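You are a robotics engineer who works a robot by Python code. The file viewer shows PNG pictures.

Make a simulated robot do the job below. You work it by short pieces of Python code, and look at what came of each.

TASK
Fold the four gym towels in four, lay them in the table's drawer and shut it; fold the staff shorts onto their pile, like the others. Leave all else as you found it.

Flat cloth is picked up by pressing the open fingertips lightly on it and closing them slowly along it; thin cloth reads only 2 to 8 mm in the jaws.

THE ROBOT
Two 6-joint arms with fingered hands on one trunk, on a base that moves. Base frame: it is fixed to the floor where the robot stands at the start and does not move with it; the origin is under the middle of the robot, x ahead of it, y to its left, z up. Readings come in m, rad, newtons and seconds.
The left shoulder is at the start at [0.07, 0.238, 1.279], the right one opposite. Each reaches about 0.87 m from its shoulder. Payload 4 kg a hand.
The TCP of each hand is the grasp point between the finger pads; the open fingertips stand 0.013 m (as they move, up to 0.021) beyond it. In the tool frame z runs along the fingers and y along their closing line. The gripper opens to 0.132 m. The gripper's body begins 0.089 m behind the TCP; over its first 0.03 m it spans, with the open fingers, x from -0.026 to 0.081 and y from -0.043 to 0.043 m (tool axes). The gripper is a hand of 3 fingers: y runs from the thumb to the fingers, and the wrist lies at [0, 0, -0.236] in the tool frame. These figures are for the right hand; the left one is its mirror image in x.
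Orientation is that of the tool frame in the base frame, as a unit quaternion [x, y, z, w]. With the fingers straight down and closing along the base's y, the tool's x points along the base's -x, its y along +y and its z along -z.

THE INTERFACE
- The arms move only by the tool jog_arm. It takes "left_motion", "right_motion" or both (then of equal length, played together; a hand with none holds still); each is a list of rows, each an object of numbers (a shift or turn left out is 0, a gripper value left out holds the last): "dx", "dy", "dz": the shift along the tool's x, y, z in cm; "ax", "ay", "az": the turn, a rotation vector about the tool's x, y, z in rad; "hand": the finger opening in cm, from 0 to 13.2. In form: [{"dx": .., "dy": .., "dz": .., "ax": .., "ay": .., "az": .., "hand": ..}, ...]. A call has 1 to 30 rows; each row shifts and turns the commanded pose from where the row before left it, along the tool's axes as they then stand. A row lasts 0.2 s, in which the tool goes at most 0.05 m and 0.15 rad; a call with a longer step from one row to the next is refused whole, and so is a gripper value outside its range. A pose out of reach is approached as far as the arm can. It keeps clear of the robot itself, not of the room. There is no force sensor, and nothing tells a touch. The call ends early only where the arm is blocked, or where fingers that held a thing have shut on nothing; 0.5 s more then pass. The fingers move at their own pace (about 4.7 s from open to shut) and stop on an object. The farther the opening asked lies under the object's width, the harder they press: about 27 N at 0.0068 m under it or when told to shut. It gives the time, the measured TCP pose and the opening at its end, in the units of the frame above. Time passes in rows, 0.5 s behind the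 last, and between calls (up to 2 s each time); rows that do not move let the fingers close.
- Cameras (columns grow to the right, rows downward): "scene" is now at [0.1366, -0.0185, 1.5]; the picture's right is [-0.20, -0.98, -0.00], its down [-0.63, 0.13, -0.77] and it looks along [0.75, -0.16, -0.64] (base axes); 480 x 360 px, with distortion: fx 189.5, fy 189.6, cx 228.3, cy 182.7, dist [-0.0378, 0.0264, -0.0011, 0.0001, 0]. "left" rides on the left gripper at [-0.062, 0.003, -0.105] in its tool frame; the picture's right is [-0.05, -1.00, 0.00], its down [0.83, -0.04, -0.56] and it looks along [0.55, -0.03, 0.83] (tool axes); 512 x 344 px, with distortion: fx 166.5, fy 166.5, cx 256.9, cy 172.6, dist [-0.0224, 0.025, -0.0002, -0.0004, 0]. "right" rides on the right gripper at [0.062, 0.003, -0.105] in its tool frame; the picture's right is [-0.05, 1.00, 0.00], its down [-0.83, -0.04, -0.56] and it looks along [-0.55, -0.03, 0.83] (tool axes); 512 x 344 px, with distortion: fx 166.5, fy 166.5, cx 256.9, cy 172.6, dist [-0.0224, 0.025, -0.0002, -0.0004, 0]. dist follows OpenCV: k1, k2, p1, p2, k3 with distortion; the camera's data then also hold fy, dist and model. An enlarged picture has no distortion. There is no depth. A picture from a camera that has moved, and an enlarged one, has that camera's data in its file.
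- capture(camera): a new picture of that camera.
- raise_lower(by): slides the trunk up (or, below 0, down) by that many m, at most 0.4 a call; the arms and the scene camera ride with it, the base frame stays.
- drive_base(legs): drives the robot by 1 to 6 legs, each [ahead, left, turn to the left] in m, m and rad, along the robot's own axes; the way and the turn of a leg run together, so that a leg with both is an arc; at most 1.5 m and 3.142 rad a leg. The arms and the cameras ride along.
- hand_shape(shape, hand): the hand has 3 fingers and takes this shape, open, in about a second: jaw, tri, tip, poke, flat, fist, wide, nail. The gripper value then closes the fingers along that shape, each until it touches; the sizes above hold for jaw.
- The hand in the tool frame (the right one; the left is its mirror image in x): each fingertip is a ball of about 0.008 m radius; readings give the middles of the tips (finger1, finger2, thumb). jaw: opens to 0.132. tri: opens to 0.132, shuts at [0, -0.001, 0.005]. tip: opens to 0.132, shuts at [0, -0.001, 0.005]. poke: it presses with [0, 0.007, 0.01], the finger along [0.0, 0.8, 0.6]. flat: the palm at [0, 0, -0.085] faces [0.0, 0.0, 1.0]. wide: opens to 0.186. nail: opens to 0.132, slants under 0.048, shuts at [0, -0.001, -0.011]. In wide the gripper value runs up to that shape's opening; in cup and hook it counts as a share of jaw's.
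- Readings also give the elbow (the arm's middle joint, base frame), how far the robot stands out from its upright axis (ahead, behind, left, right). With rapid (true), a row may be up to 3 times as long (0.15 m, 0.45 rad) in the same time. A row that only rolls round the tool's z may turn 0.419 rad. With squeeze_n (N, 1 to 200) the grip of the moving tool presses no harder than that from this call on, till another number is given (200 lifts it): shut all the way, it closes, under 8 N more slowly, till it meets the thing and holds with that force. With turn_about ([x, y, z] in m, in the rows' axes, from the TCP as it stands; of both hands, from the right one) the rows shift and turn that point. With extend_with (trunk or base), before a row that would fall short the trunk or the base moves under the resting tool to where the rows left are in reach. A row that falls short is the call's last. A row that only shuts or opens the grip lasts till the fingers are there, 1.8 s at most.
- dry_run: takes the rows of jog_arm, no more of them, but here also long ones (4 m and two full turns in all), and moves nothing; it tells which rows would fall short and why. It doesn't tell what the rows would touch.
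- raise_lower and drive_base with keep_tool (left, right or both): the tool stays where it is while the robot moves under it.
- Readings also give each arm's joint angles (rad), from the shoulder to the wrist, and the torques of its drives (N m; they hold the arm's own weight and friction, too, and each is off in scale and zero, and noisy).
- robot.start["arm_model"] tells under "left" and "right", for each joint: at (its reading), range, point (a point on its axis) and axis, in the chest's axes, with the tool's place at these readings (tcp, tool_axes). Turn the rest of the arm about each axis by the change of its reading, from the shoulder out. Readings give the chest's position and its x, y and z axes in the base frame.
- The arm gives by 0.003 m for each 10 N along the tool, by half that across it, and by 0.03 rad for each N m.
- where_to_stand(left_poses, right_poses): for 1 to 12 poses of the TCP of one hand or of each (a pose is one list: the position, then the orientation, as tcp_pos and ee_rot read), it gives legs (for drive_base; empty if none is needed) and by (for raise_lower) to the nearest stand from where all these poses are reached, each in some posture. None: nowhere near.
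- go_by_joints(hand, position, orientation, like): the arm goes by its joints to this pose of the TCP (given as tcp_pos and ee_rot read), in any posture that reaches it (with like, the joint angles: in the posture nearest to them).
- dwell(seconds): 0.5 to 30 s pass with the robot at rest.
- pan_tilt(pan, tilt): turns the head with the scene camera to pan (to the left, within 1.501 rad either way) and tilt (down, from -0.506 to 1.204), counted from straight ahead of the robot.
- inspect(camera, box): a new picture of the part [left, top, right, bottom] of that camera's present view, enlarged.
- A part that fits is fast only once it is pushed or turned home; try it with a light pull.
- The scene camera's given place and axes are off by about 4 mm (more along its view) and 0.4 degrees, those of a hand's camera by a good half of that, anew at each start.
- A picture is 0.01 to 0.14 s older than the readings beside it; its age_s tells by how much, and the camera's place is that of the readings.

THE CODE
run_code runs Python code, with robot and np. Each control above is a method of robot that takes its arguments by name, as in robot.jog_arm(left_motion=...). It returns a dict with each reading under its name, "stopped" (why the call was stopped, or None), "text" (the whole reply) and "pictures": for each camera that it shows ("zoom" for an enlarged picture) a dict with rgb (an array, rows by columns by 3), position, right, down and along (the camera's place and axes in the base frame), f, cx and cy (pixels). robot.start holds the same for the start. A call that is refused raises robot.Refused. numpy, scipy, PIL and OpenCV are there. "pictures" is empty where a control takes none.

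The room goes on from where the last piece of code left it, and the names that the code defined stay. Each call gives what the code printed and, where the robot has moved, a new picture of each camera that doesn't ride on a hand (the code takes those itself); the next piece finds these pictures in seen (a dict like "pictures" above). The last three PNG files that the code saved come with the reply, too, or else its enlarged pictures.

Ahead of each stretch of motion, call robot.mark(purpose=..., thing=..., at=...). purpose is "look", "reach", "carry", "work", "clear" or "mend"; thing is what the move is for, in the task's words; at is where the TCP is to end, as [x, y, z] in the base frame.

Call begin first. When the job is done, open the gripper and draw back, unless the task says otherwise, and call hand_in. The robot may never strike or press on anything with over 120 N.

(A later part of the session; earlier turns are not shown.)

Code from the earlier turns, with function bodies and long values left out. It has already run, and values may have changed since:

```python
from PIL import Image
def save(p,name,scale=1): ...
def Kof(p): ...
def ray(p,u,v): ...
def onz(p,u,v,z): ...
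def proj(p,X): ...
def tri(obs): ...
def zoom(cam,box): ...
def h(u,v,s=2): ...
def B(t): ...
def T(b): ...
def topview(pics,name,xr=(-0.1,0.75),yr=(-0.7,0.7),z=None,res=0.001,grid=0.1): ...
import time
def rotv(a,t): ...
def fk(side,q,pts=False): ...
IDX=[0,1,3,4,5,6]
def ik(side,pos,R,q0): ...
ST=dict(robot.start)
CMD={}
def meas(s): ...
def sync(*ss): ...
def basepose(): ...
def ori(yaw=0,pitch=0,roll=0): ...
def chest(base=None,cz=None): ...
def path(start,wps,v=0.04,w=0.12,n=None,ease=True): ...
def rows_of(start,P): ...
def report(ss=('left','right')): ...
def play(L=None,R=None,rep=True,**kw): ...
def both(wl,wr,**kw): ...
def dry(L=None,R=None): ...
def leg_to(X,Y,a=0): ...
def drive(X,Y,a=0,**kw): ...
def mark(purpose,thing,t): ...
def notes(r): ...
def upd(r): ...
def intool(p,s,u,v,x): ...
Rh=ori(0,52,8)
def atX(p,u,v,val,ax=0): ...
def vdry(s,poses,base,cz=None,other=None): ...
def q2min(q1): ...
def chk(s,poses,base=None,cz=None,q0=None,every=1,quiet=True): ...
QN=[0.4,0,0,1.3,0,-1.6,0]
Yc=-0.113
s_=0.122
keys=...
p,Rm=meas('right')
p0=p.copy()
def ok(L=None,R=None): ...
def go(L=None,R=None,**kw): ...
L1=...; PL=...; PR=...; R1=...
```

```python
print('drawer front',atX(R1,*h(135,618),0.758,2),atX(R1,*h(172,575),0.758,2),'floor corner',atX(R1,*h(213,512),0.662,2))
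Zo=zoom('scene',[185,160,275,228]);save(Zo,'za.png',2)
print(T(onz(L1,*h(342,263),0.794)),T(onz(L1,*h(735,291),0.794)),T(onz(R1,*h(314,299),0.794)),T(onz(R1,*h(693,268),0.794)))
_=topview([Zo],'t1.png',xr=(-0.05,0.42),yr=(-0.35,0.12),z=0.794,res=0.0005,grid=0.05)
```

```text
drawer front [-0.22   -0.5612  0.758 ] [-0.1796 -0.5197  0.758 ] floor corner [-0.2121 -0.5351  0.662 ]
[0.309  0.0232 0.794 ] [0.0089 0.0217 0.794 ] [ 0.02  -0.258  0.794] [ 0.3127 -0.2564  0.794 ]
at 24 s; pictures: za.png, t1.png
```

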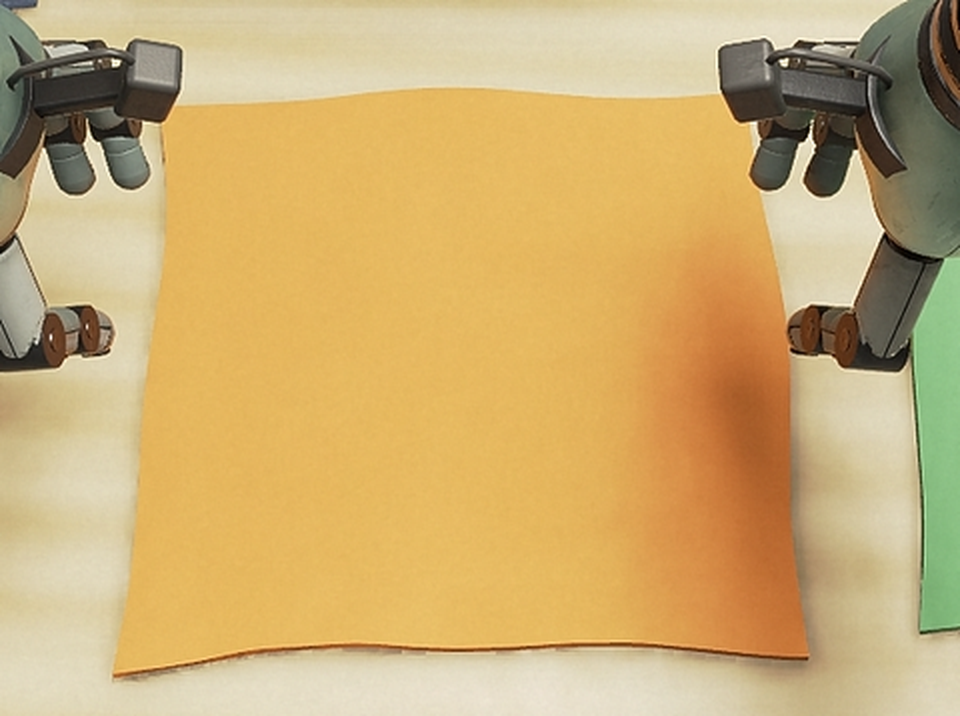

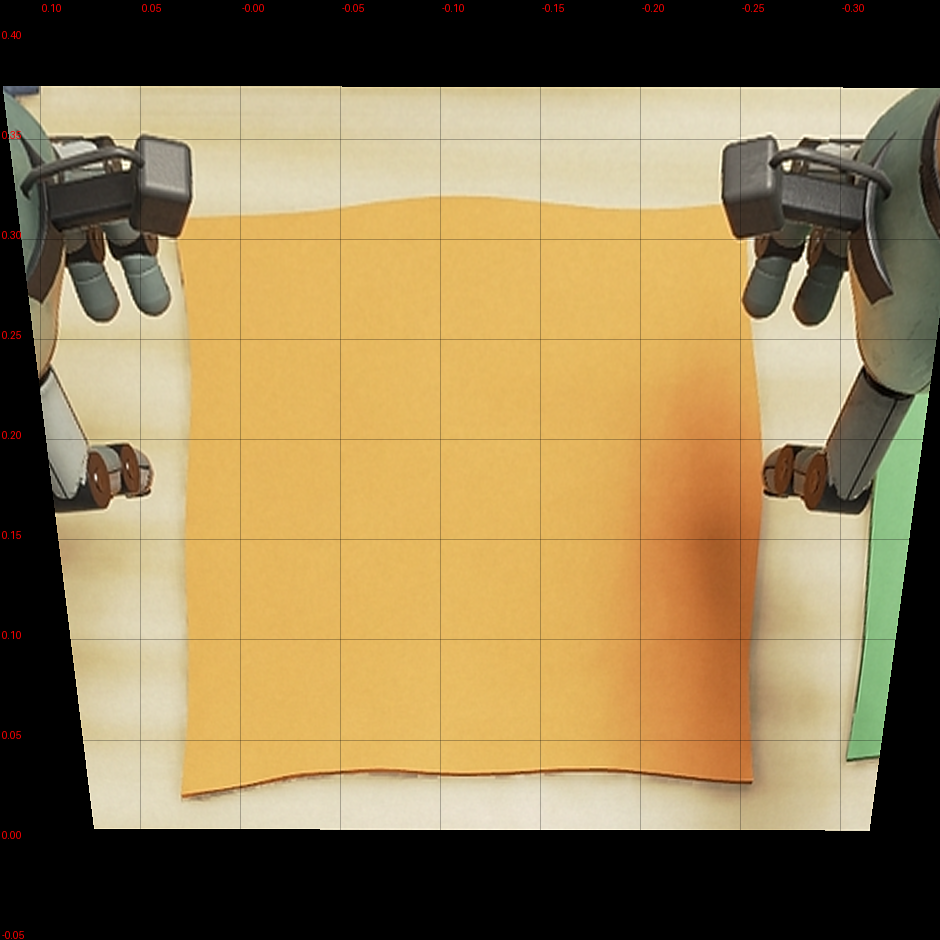

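```python
def caps(n=None):
    global LP,RP
    LP=robot.capture(camera='left')['pictures']['left'];RP=robot.capture(camera='right')['pictures']['right']
    im=np.concatenate([LP['rgb'],RP['rgb']],1)
    Image.fromarray(im.astype(np.uint8)).resize((2048,688),Image.LANCZOS).save('hands.png')
    return LP,RP
gl=np.array([0.162,0.003,0.83]);gr=np.array([0.169,-0.234,0.83])
mark('reach','orange gym towel',gr)
PL,PR=both([(gl+[0,0,0.03],ori(0,2,-3)),(gl,ori())],[(gr+[0,0,0.03],ori(0,2,3)),(gr,ori())],v=0.03,w=0.07)
print(chk('left',PL),chk('right',PR))
go(PL,PR)
L2,R2=caps()
print(ST['left_fingertips'],ST['right_fingertips'],ST['left_joint torques'],ST['right_joint torques'])
```

```text
err 0.000 lim 0.16 body -0.03 step 0.14 err 0.000 lim 0.18 body -0.01 step 0.14
DRY: left hand would fall short: row 2, 3, 4, 5, 6 (row 2: the arm would meet the robot's body; short by 0.016 m and 0.052 rad; the last pose is in reach with the trunk moved by 0.05 m; with extend_with the robot looks for a place from which the rows are in reach) | right hand would fall short: row 2, 3, 4, 5, 6 (row 2: the arm would meet the robot's body; short by 0.007 m and 0.017 rad; another posture of the arm reaches the last pose; with extend_with the robot looks for a place from which the rows are in reach)
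Traceback (most recent call last):
  File "code22", line 11, in <module>
    go(PL,PR)
    ~~^^^^^^^
  File "code20", line 13, in go
    if not ok(L,R): raise RuntimeError('dry run failed')
                    ^^^^^^^^^^^^^^^^^^^^^^^^^^^^^^^^^^^^
RuntimeError: dry run failed
at 24 s; pictures: scene
```

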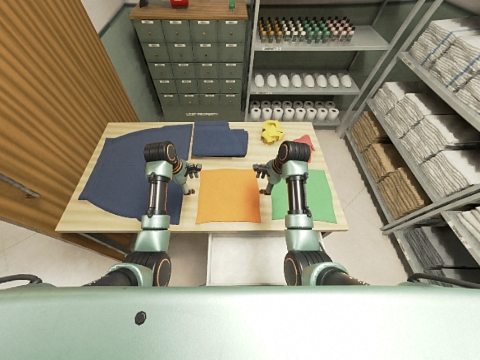

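```python
gl=np.array([0.162,0.005,0.83]);gr=np.array([0.169,-0.234,0.83])
PL,PR=both([(gl,ori(0,0,-4))],[(gr,ori(0,0,4))],v=0.025,w=0.07)
print(chk('left',PL),chk('right',PR))
go(PL,PR)
L2,R2=caps()
print(ST['left_fingertips'],ST['right_fingertips'],ST['left_joint torques'],ST['right_joint torques'])
```

```text
err 0.000 lim 0.20 body -0.00 step 0.16 err 0.000 lim 0.21 body 0.01 step 0.17
DRY: left hand would fall short: row 2, 3, 4, 5 (row 2: the arm would meet the robot's body; short by 0.006 m and 0.017 rad; another posture of the arm reaches the last pose; with extend_with the robot looks for a place from which the rows are in reach)
Traceback (most recent call last):
  File "code23", line 4, in <module>
    go(PL,PR)
    ~~^^^^^^^
  File "code20", line 13, in go
    if not ok(L,R): raise RuntimeError('dry run failed')
                    ^^^^^^^^^^^^^^^^^^^^^^^^^^^^^^^^^^^^
RuntimeError: dry run failed
at 24 s; pictures: scene
```

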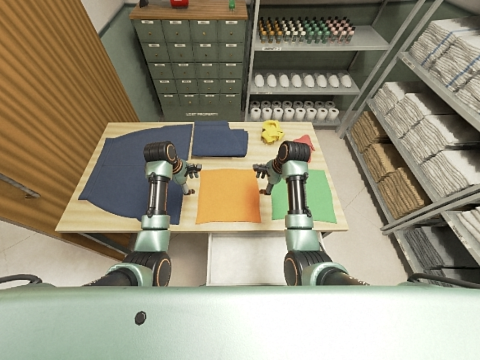

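```python
def q2min(q1): return -0.16-0.25*max(0,q1-0.3)
gl=np.array([0.162,0.005,0.828]);gr=np.array([0.169,-0.234,0.828])
PL,PR=both([(gl,ori(0,0,-6))],[(gr,ori(0,0,6))],v=0.025,w=0.07)
print(chk('left',PL),chk('right',PR))
go(PL,PR)
L2,R2=caps()
print(ST['left_fingertips'],ST['right_fingertips'],ST['left_joint torques'],ST['right_joint torques'])
```

```text
err 0.000 lim 0.21 body -0.00 step 0.14 err 0.000 lim 0.22 body 0.01 step 0.15
left pos [0.1619 0.0051 0.828 ] err mm [-0.1  0.1  0. ] rot [-0.004  0.002 -0.005] w 0.0493 q [ 0.46 -0.18  1.05 -0.06 -1.51  0.08]
right pos [ 0.1691 -0.234   0.8279] err mm [ 0.1  0.  -0.1] rot [ 0.001 -0.    -0.003] w 0.049 q [ 0.49 -0.18  1.   -0.05 -1.49  0.09]
base [-0.3905 -0.1145 -0.0045] chest z 1.3785 t 25.9
[[-0.0118, 0.0322, 0.0048], [0.0133, 0.032, 0.0048], [0.0007, -0.0338, 0.0041]] [[0.0115, 0.0322, 0.0055], [-0.0123, 0.0319, 0.0057], [0.0004, -0.0329, 0.0044]] [11.73, -3.41, 0.17, 6.22, 0.24, -0.09, -0.06] [13.28, -3.02, -0.42, 5.62, 0.18, 0.02, -0.04]
at 26 s; pictures: scene
```

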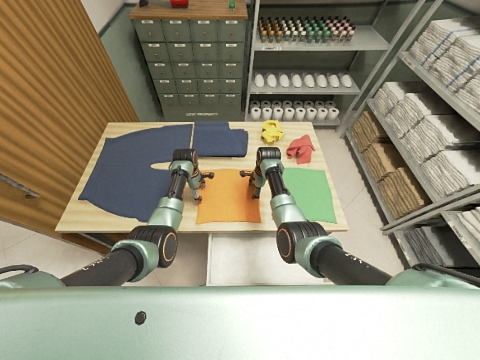

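View /workdir/runs/start0/hands.png

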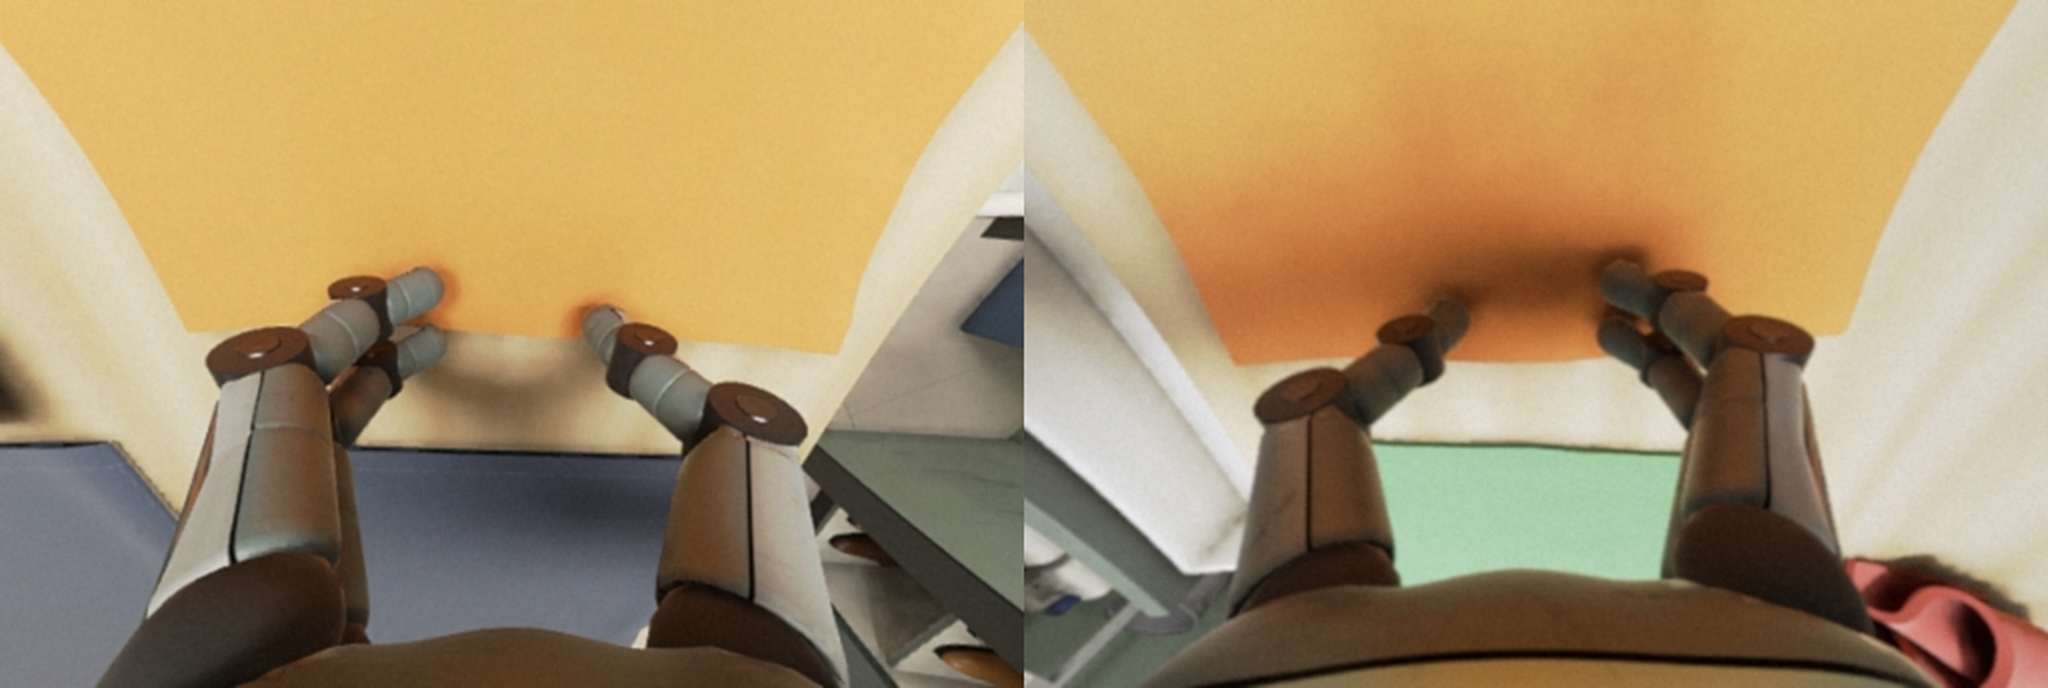

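```python
for nm,o in[('farL',[(L1,*h(342,263)),(L2,*h(189,333))]),('nearL',[(L1,*h(735,291)),(L2,*h(840,355))]),('nearR',[(R1,*h(314,299)),(R2,*h(213,365))]),('farR',[(R1,*h(693,268)),(R2,*h(822,333))])]:
    X,e=tri(o);print(nm,T(X),e)
for z in(0.795,0.80,0.805):
    print(z,T(onz(L2,*h(189,333),z)),T(onz(L2,*h(840,355),z)),T(onz(R2,*h(213,365),z)),T(onz(R2,*h(822,333),z)), T(onz(L2,*h(520,337),z)),T(onz(R2,*h(520,361),z)))
def caps():
    global LP,RP
    LP=robot.capture(camera='left')['pictures']['left'];RP=robot.capture(camera='right')['pictures']['right']
    save(LP,'l.png',2);save(RP,'r.png',2)
    return LP,RP
def tipsw(s):
    p,R=meas(s);return np.array(ST[s+'_fingertips'])@R.T+p
for s,pic in(('left',L2),('right',R2)):
    print(s,tipsw(s),proj(pic,[B(t) for t in tipsw(s)])*2+.5)
```

```text
farL [0.295  0.0203 0.8134] [0.0002, 0.0002]
nearL [0.0174 0.0193 0.8124] [0.0, 0.0]
nearR [ 0.0242 -0.2569  0.8036] [0.0005, 0.0005]
farR [ 0.3055 -0.255   0.8036] [0.0001, 0.0001]
0.795 [0.3143 0.0298 0.795 ] [-0.0028  0.0281  0.795 ] [ 0.0151 -0.2621  0.795 ] [ 0.3138 -0.2595  0.795 ] [0.1576 0.0251 0.795 ] [ 0.1699 -0.2676  0.795 ]
0.8 [0.3091 0.0272 0.8   ] [0.003  0.0256 0.8   ] [ 0.0206 -0.2594  0.8   ] [ 0.3089 -0.2569  0.8   ] [0.1578 0.0226 0.8   ] [ 0.17   -0.2646  0.8   ]
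0.805 [0.304  0.0246 0.805 ] [0.0088 0.0231 0.805 ] [ 0.0261 -0.2566  0.805 ] [ 0.3039 -0.2542  0.805 ] [0.1581 0.0202 0.805 ] [ 0.1701 -0.2617  0.805 ]
left [[ 0.194  -0.0073  0.8244]
 [ 0.194   0.0176  0.8217]
 [ 0.1281  0.0055  0.8239]] [[424.6388 287.6006]
 [431.2019 346.1201]
 [601.8021 327.2944]]
right [[ 0.2014 -0.2221  0.8236]
 [ 0.201  -0.2457  0.8209]
 [ 0.1362 -0.233   0.8236]] [[602.972  287.515 ]
 [596.3407 343.0143]
 [427.2447 324.0764]]
at 26 s; pictures: none, as the robot has not moved
```

```python
def feel():
    for s in('left','right'):
        print(s,'tips',np.array(ST[s+'_fingertips']).round(4).tolist(),'tq',ST[s+'_joint torques'],'tipz',tipsw(s)[:,2])
gl=np.array([0.159,0.0,0.816]);gr=np.array([0.167,-0.237,0.816])
mark('reach','orange gym towel',gr)
PL,PR=both([(gl,ori(0,0,-7))],[(gr,ori(0,0,6))],n=4)
go(PL,PR);feel();caps()
```

```text
left pos [0.1598 0.0009 0.8175] err mm [0.8 0.9 1.5] rot [ 0.006 -0.004 -0.005] w 0.0495 q [ 0.46 -0.19  1.01 -0.05 -1.47  0.09]
right pos [ 0.1678 -0.2361  0.8181] err mm [0.8 0.9 2.1] rot [ 0.002 -0.006 -0.003] w 0.0493 q [ 0.5  -0.17  0.96 -0.04 -1.45  0.09]
base [-0.3905 -0.1145 -0.0045] chest z 1.3787 t 27.0
left tips [[-0.0118, 0.0322, 0.0048], [0.0133, 0.032, 0.0048], [0.0007, -0.0338, 0.0041]] tq [10.75, -3.82, 0.22, 5.01, 0.34, -0.01, -0.03] tipz [0.8142 0.8113 0.8132]
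right tips [[0.0115, 0.0322, 0.0055], [-0.0119, 0.0321, 0.0054], [0.0004, -0.0329, 0.0044]] tq [12.33, -1.74, -0.42, 4.32, -0.13, 0.12, 0.02] tipz [0.814  0.8117 0.8136]
at 27 s; pictures: scene, l.png, r.png
```

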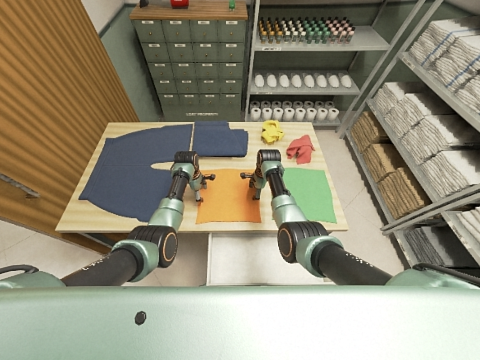

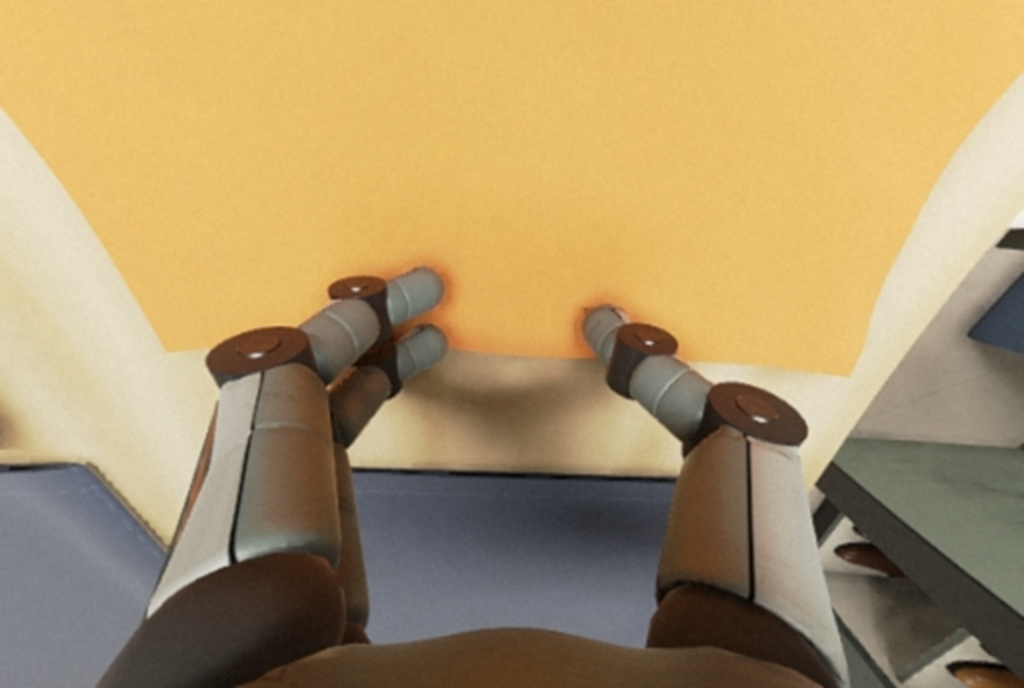

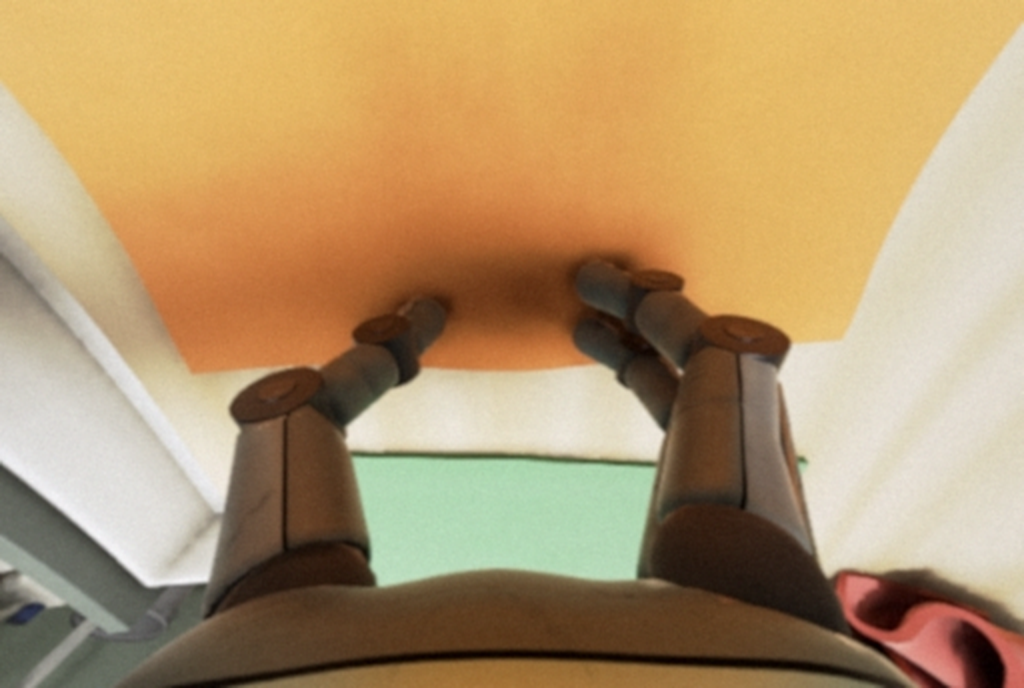

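```python
def shut(s,p=None,R=None,w0=None,step=0.45,tail=3):
    p=CMD[s][0] if p is None else np.asarray(p,float);R=CMD[s][1] if R is None else R
    w0=CMD[s][2] if w0 is None else w0
    ws=list(np.arange(w0-step,1.0,-step))+[0.0]*tail
    return [[p,R,float(w)] for w in ws]
gl[2]=gr[2]=0.814
mark('work','orange gym towel',gr)
PL=[[gl.copy(),CMD['left'][1],5.0]]+shut('left',gl);PR=[[gr.copy(),CMD['right'][1],5.0]]+shut('right',gr)
t0=time.time();go(PL,PR);feel();caps();print(time.time()-t0)
save(zoom('scene',[185,160,275,228]),'za.png',2)
```

```text
left pos [ 0.1595 -0.0003  0.8153] err mm [ 0.5 -0.3  1.3] rot [ 0.002 -0.002 -0.005] w 0.0118 q [ 0.47 -0.19  1.   -0.05 -1.46  0.09]
right pos [ 0.1669 -0.2365  0.8157] err mm [-0.1  0.5  1.7] rot [ 0.003 -0.001 -0.002] w 0.0085 q [ 0.5  -0.17  0.96 -0.04 -1.45  0.09]
base [-0.3905 -0.1145 -0.0045] chest z 1.3785 t 31.7
left tips [[-0.0123, 0.0092, 0.0037], [0.012, 0.0097, 0.0034], [0.0, -0.0079, 0.0004]] tq [10.38, -1.97, 0.09, 4.56, -0.17, -0.34, -0.01] tipz [0.8131 0.8105 0.8149]
right tips [[0.0126, 0.0084, 0.0026], [-0.0121, 0.0087, 0.0034], [0.0001, -0.0056, 0.0011]] tq [11.9, -1.82, -0.22, 4.12, -0.21, 0.01, 0.02] tipz [0.8145 0.811  0.8146]
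29.06492853164673
at 32 s; pictures: scene, l.png, r.png, za.png
```

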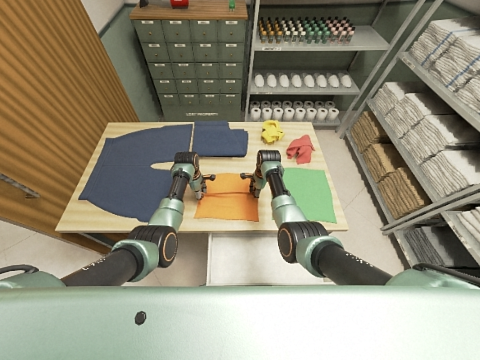

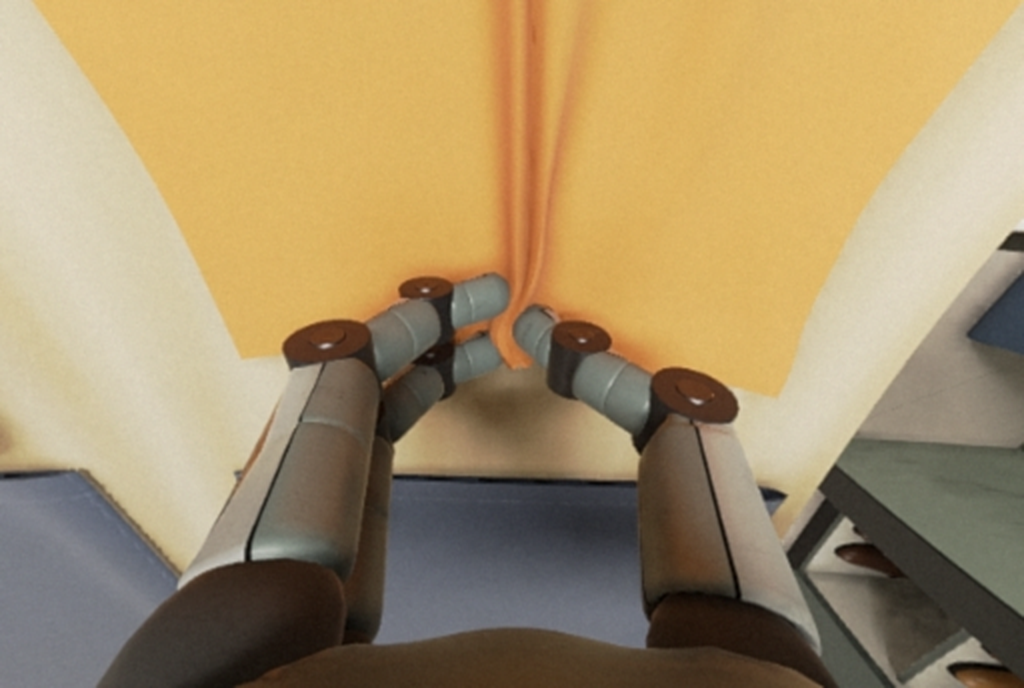

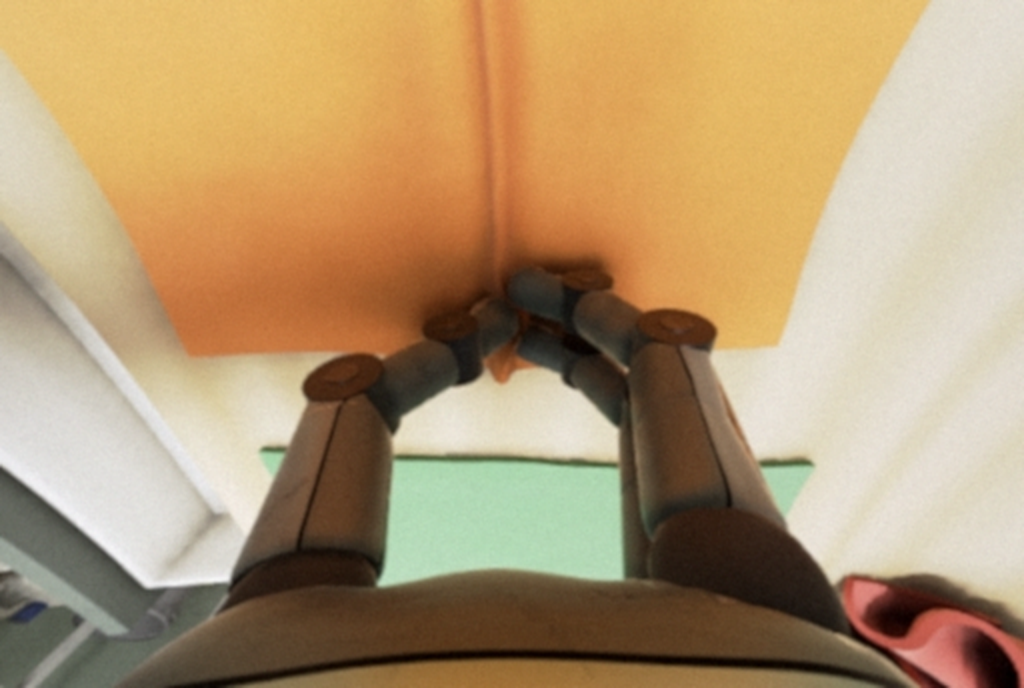

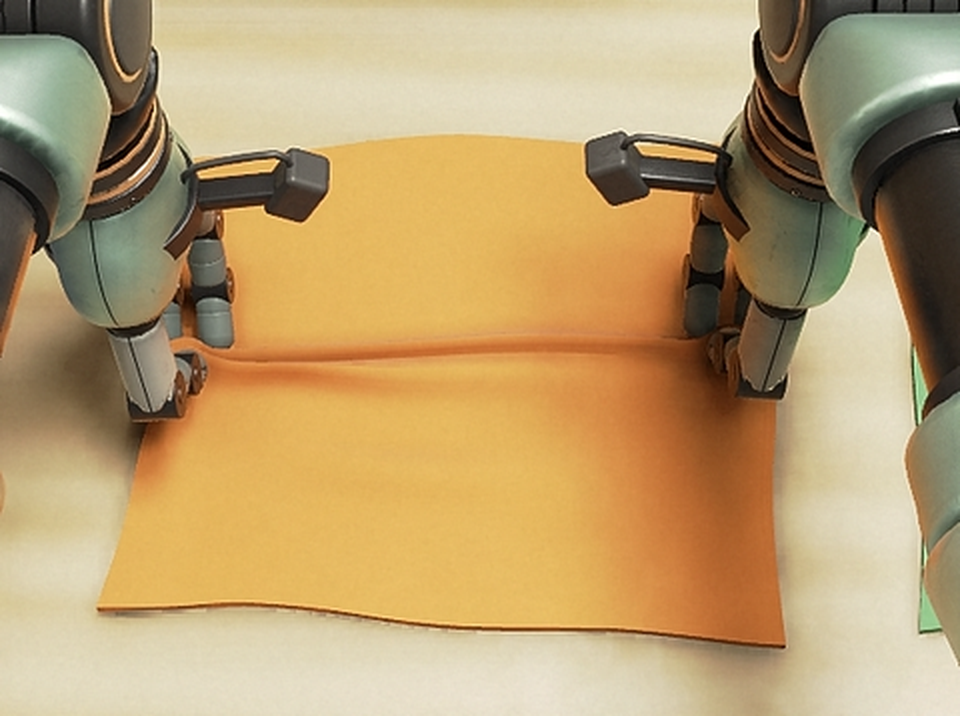

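```python
ZC=0.804
for nm,p,uv,z in[('L far',LP,(242,357),.81),('L near',LP,(778,397),.81),('R near',RP,(188,356),.803),('R far',RP,(778,345),.803)]:
    print(nm,T(onz(p,*h(*uv),z)))
save(zoom('left',[215,120,305,200]),'z1.png',2);save(zoom('right',[210,120,300,200]),'z2.png',2)
```

```text
L far [0.2674 0.02   0.81  ]
L near [0.044  0.0298 0.81  ]
R near [ 0.0276 -0.2485  0.803 ]
R far [ 0.2763 -0.256   0.803 ]
at 32 s; pictures: z1.png, z2.png
```

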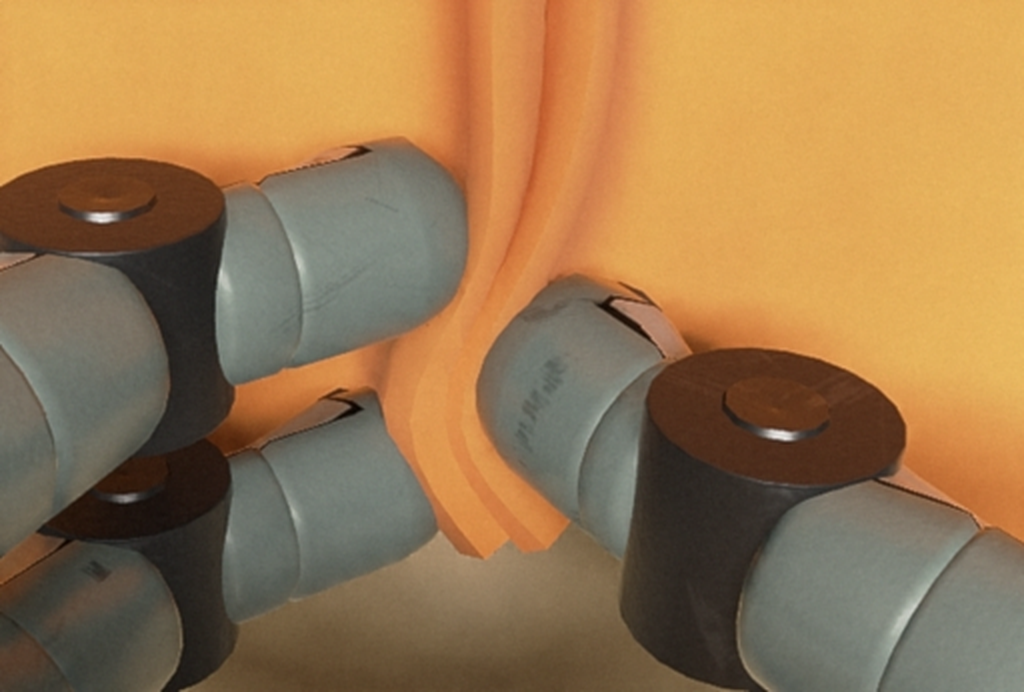

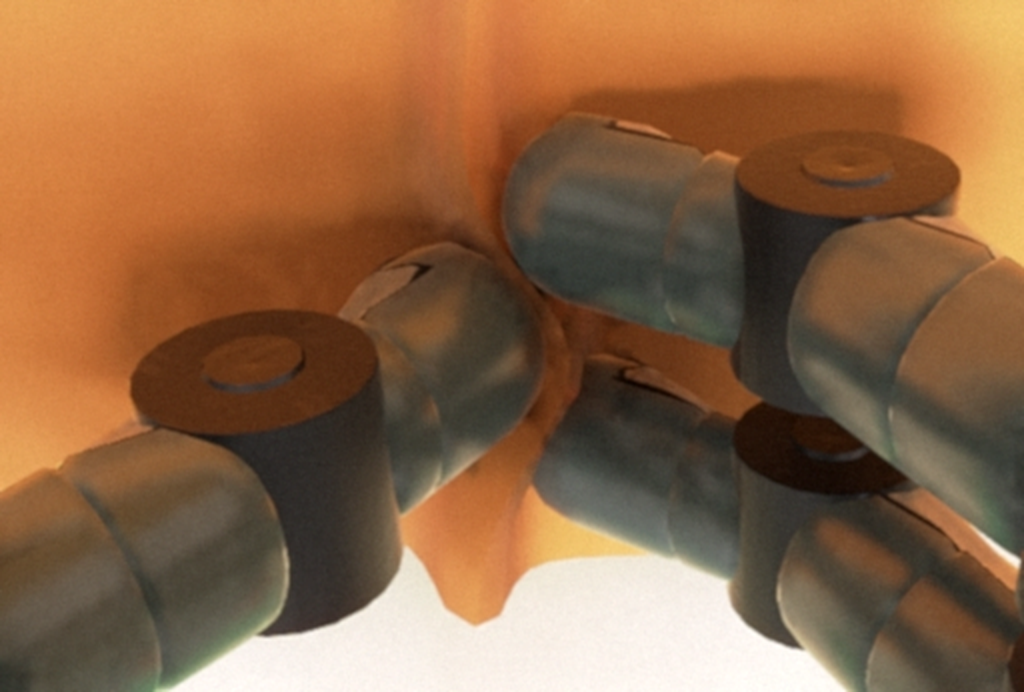

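```python
def grip(l=None,r=None,**kw):
    a={}
    for s,w in(('left',l),('right',r)):
        if w is not None: a[s+'_motion']=[{'hand':float(w)}];CMD[s][2]=float(w)
    x=upd(robot.jog_arm(**a,**kw));return x
mark('mend','orange gym towel',[0.152,-0.237,0.813])
go(R=path(CMD['right'],[([0.166,-0.237,0.821],)],n=1),rep=False)
t0=ST['clock'];grip(r=4.2);print(ST['right_gripper_width'],ST['clock']-t0)
save(robot.capture(camera='right')['pictures']['right'],'r.png',2)
```

```text
0.0423 1.0
at 33 s; pictures: scene, r.png
```

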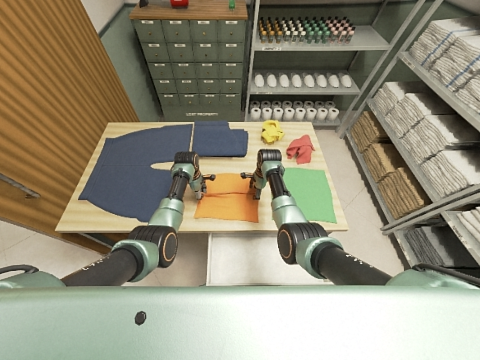

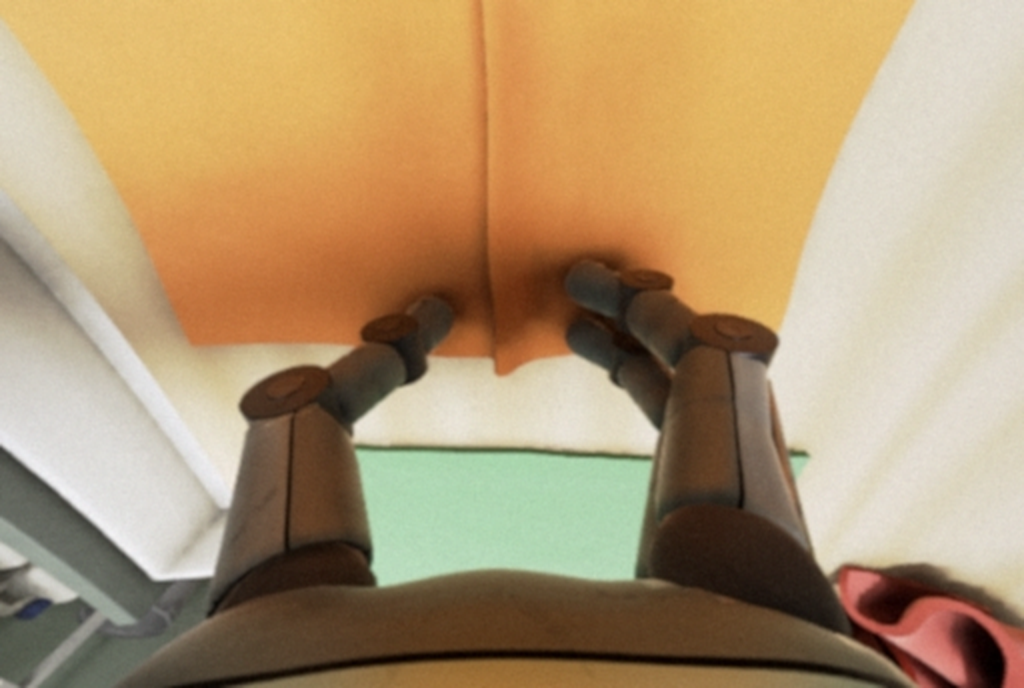

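```python
gr=np.array([0.154,-0.236,0.8128]);Rr=ori(0,2,6)
PR=path(CMD['right'],[([0.156,-0.236,0.820],Rr),(gr,Rr)],n=4);PR+=[PR[-1]]
PR+=shut('right',gr,Rr,4.2)
go(R=PR);feel();caps()
```

```text
right pos [ 0.155  -0.2359  0.8153] err mm [1.  0.1 2.5] rot [ 0.    -0.002 -0.003] w 0.0103 q [ 0.41 -0.18  1.08 -0.07 -1.45  0.08]
base [-0.3905 -0.1145 -0.0045] chest z 1.3785 t 39.0
left tips [[-0.0123, 0.0092, 0.0037], [0.0123, 0.0087, 0.0039], [0.0, -0.0079, 0.0004]] tq [10.4, -2.29, 0.03, 4.86, -0.07, -0.18, -0.02] tipz [0.8132 0.8101 0.815 ]
right tips [[0.0118, 0.0088, 0.0023], [-0.0116, 0.009, 0.0032], [-0.0001, -0.0072, 0.0008]] tq [9.57, -2.51, -0.14, 3.67, 0.02, -0.17, 0.04] tipz [0.8146 0.8112 0.8142]
at 39 s; pictures: scene, l.png, r.png
```

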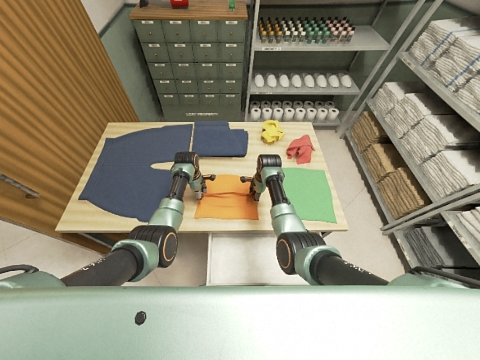

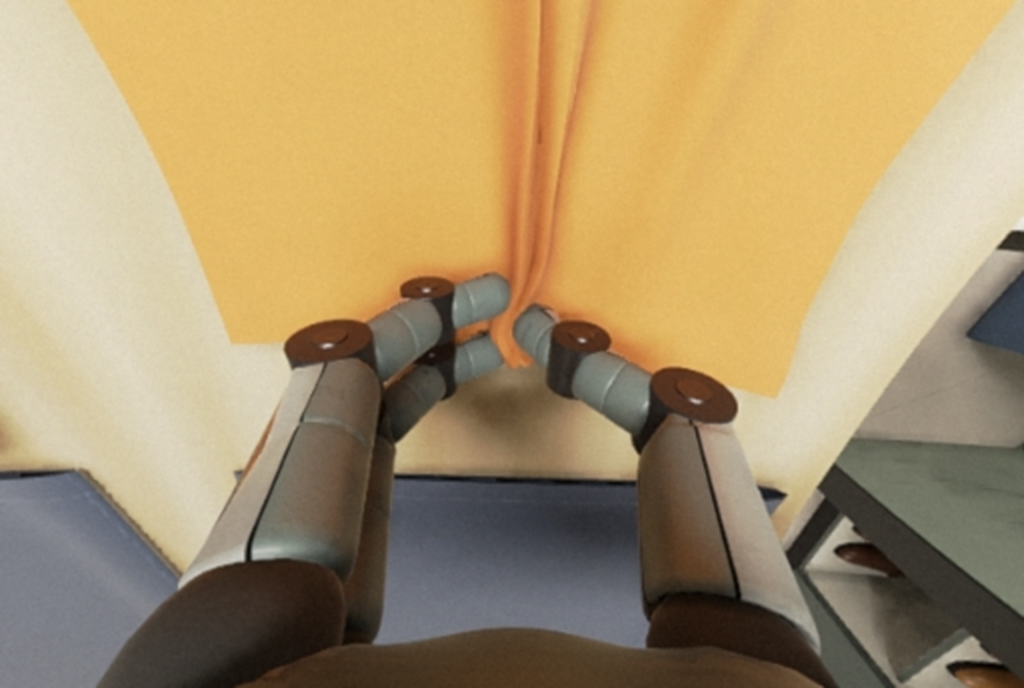

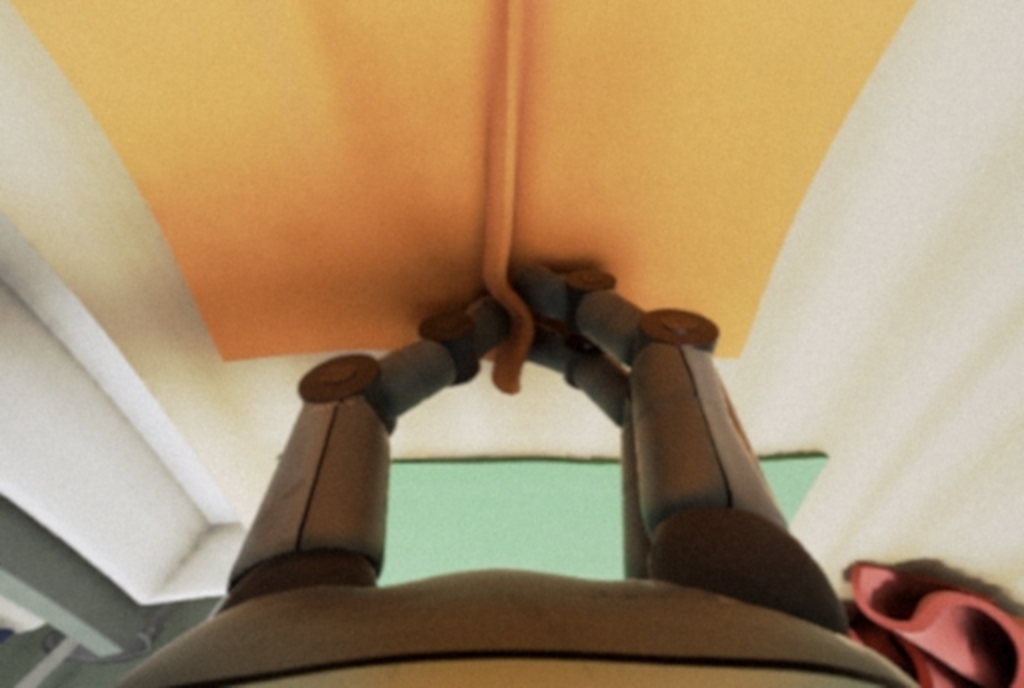

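```python
for nm,p,uv,z in[('R near',RP,(224,360),.803),('R far',RP,(740,358),.803)]:
    print(nm,T(onz(p,*h(*uv),z)))
yl,yr=0.002,-0.238
mark('work','orange gym towel',[0.27,yr,0.945])
PL,PR=both([([0.165,yl,0.84],ori(0,4,-10)),([0.21,yl,0.915],ori(0,15,-14)),([0.27,yl,0.945],ori(0,24,-15))],
           [([0.163,yr,0.84],ori(0,4,10)),([0.21,yr,0.915],ori(0,15,14)),([0.27,yr,0.945],ori(0,24,15))],v=0.02,w=0.08)
print(len(PL),chk('left',PL),chk('right',PR))
go(PL,PR);caps()
save(zoom('scene',[175,130,285,215]),'za.png',2)
```

```text
R near [ 0.035  -0.2482  0.803 ]
R far [ 0.2531 -0.2632  0.803 ]
11 err 0.000 lim 0.22 body 0.01 step 0.11 err 0.000 lim 0.23 body 0.01 step 0.07
left pos [0.2701 0.0021 0.945 ] err mm [0.1 0.1 0. ] rot [-0.004  0.002  0.001] w 0.01 q [ 0.51 -0.14  1.28  0.13 -1.37 -0.01]
right pos [ 0.27   -0.2381  0.9455] err mm [ 0.  -0.1  0.5] rot [-0.001 -0.002 -0.   ] w 0.0103 q [ 0.51 -0.12  1.29  0.14 -1.37 -0.02]
base [-0.3905 -0.1145 -0.0045] chest z 1.3785 t 41.7
at 43 s; pictures: scene, l.png, r.png, za.png
```

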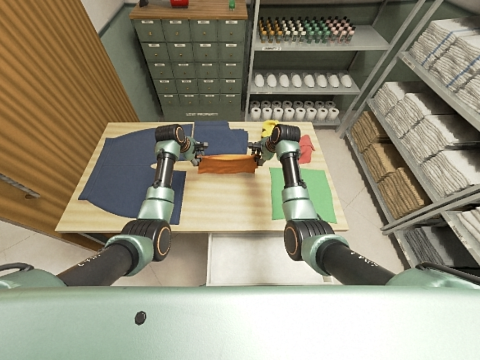

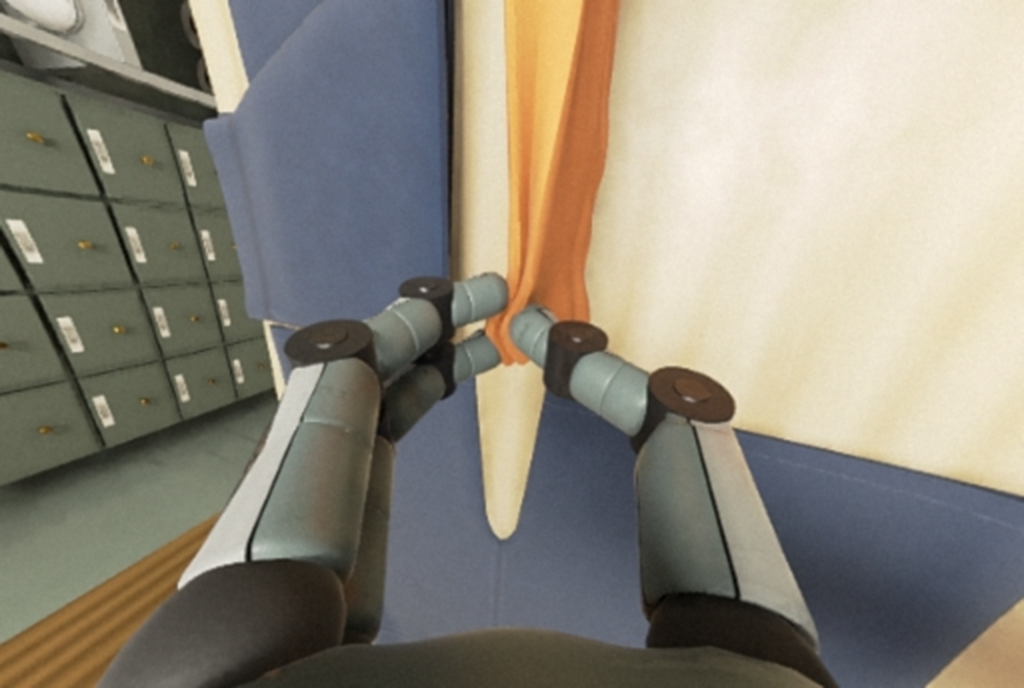

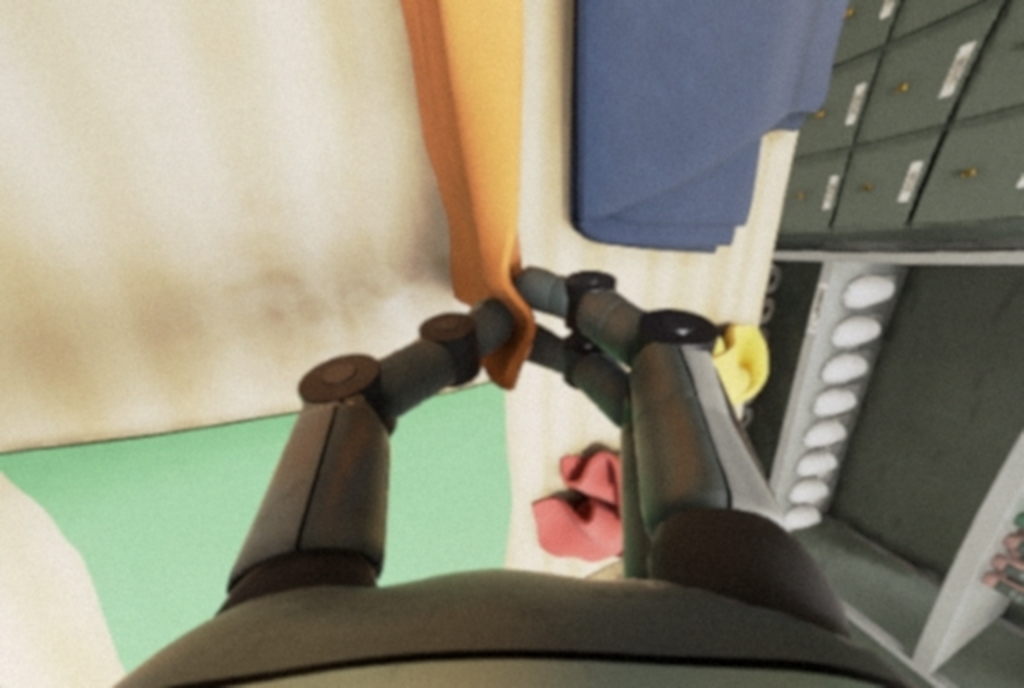

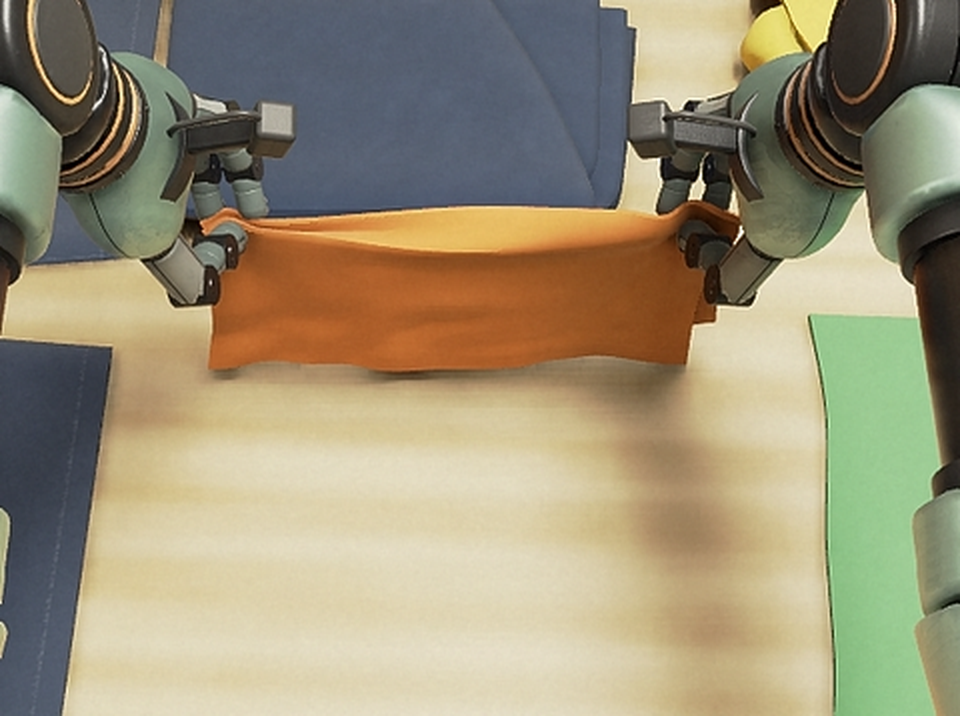

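```python
X,e=tri([(robot.inspect(camera='scene',box=[175,130,285,215])['pictures']['zoom'],*h(685,365)),(RP,*h(457,298))]);print(T(X),e)
mark('work','orange gym towel',[0.115,yr,0.824])
def mir(wps,Yc):
    M=np.diag([1,-1,1.]);out=[]
    for w in wps:
        w=list(w);p=np.array(w[0],float);p[1]=2*Yc-p[1];w[0]=p
        if len(w)>1 and w[1] is not None: w[1]=M@w[1]@np.diag([-1,1,1.])
        out.append(w)
    return out
wr=[([0.24,yr,0.922],ori(0,28,16)),([0.185,yr,0.87],ori(0,38,18)),([0.135,yr,0.833],ori(0,46,19)),([0.115,yr,0.824],ori(0,48,20))]
PL,PR=both(mir(wr,(yl+yr)/2),wr,v=0.016,w=0.08)
print(len(PL),chk('left',PL),chk('right',PR))
def lowest(s,p,R,w=0.03):
    sg=1 if s=='right' else -1
    y=w/2
    pts=[([sg*x,y+0.008,0.005],.008) for x in(.012,-.012)]+[([0,-y-0.009,0.004],.008)]
    pts+=[([sg*x,y*0.8+0.024,-0.011],.011) for x in(.014,-.014)]+[([x,-y*0.8-0.024,-0.012],.011) for x in(.002,-.002)]
    pts+=[([sg*x,y*0.45+0.038,-0.046],.013) for x in(.014,-.014)]+[([x,-y*0.45-0.044,-0.044],.013) for x in(.002,-.002)]
    pts+=[([sg*0.068,0.003,-0.105],.02),([0,0.02,-0.11],.027),([0,-0.02,-0.11],.027)]
    z=[(np.asarray(p)+R@np.array(a))[2]-r for a,r in pts];i=int(np.argmin(z));return round(z[i],4),i
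print(lowest('right',PR[-1][0],PR[-1][1],0.01),lowest('right',PR[-1][0],PR[-1][1],0.03))
go(PL,PR);feel();caps()
save(zoom('scene',[175,145,285,230]),'za.png',2)
```

```text
[ 0.2816 -0.247   0.8073] [0.003, 0.003]
15 err 0.000 lim 0.26 body 0.01 step 0.07 err 0.000 lim 0.28 body 0.04 step 0.07
(np.float64(0.7993), 6) (np.float64(0.7933), 6)
left pos [0.1153 0.0016 0.8239] err mm [ 0.3 -0.4 -0.1] rot [-0.     0.005 -0.   ] w 0.0095 q [-0.2  -0.12  1.59  0.49 -0.64 -0.51]
right pos [ 0.1154 -0.2379  0.8239] err mm [ 0.4  0.1 -0.1] rot [-0.002  0.003  0.   ] w 0.01 q [-0.2  -0.1   1.59  0.51 -0.65 -0.51]
base [-0.3905 -0.1145 -0.0045] chest z 1.3785 t 46.1
left tips [[-0.0119, 0.0101, 0.0045], [0.0122, 0.0103, 0.0037], [0.0007, -0.0074, 0.0007]] tq [4.42, -1.17, 0.45, 6.97, 0.34, 0.53, -0.07] tipz [0.8313 0.8264 0.8178]
right tips [[0.0124, 0.0099, 0.0036], [-0.0116, 0.009, 0.0032], [0.0003, -0.0058, 0.0004]] tq [4.92, -0.59, -0.32, 5.86, 0.2, 0.66, 0.03] tipz [0.8318 0.8259 0.8194]
at 46 s; pictures: scene, l.png, r.png, za.png
```

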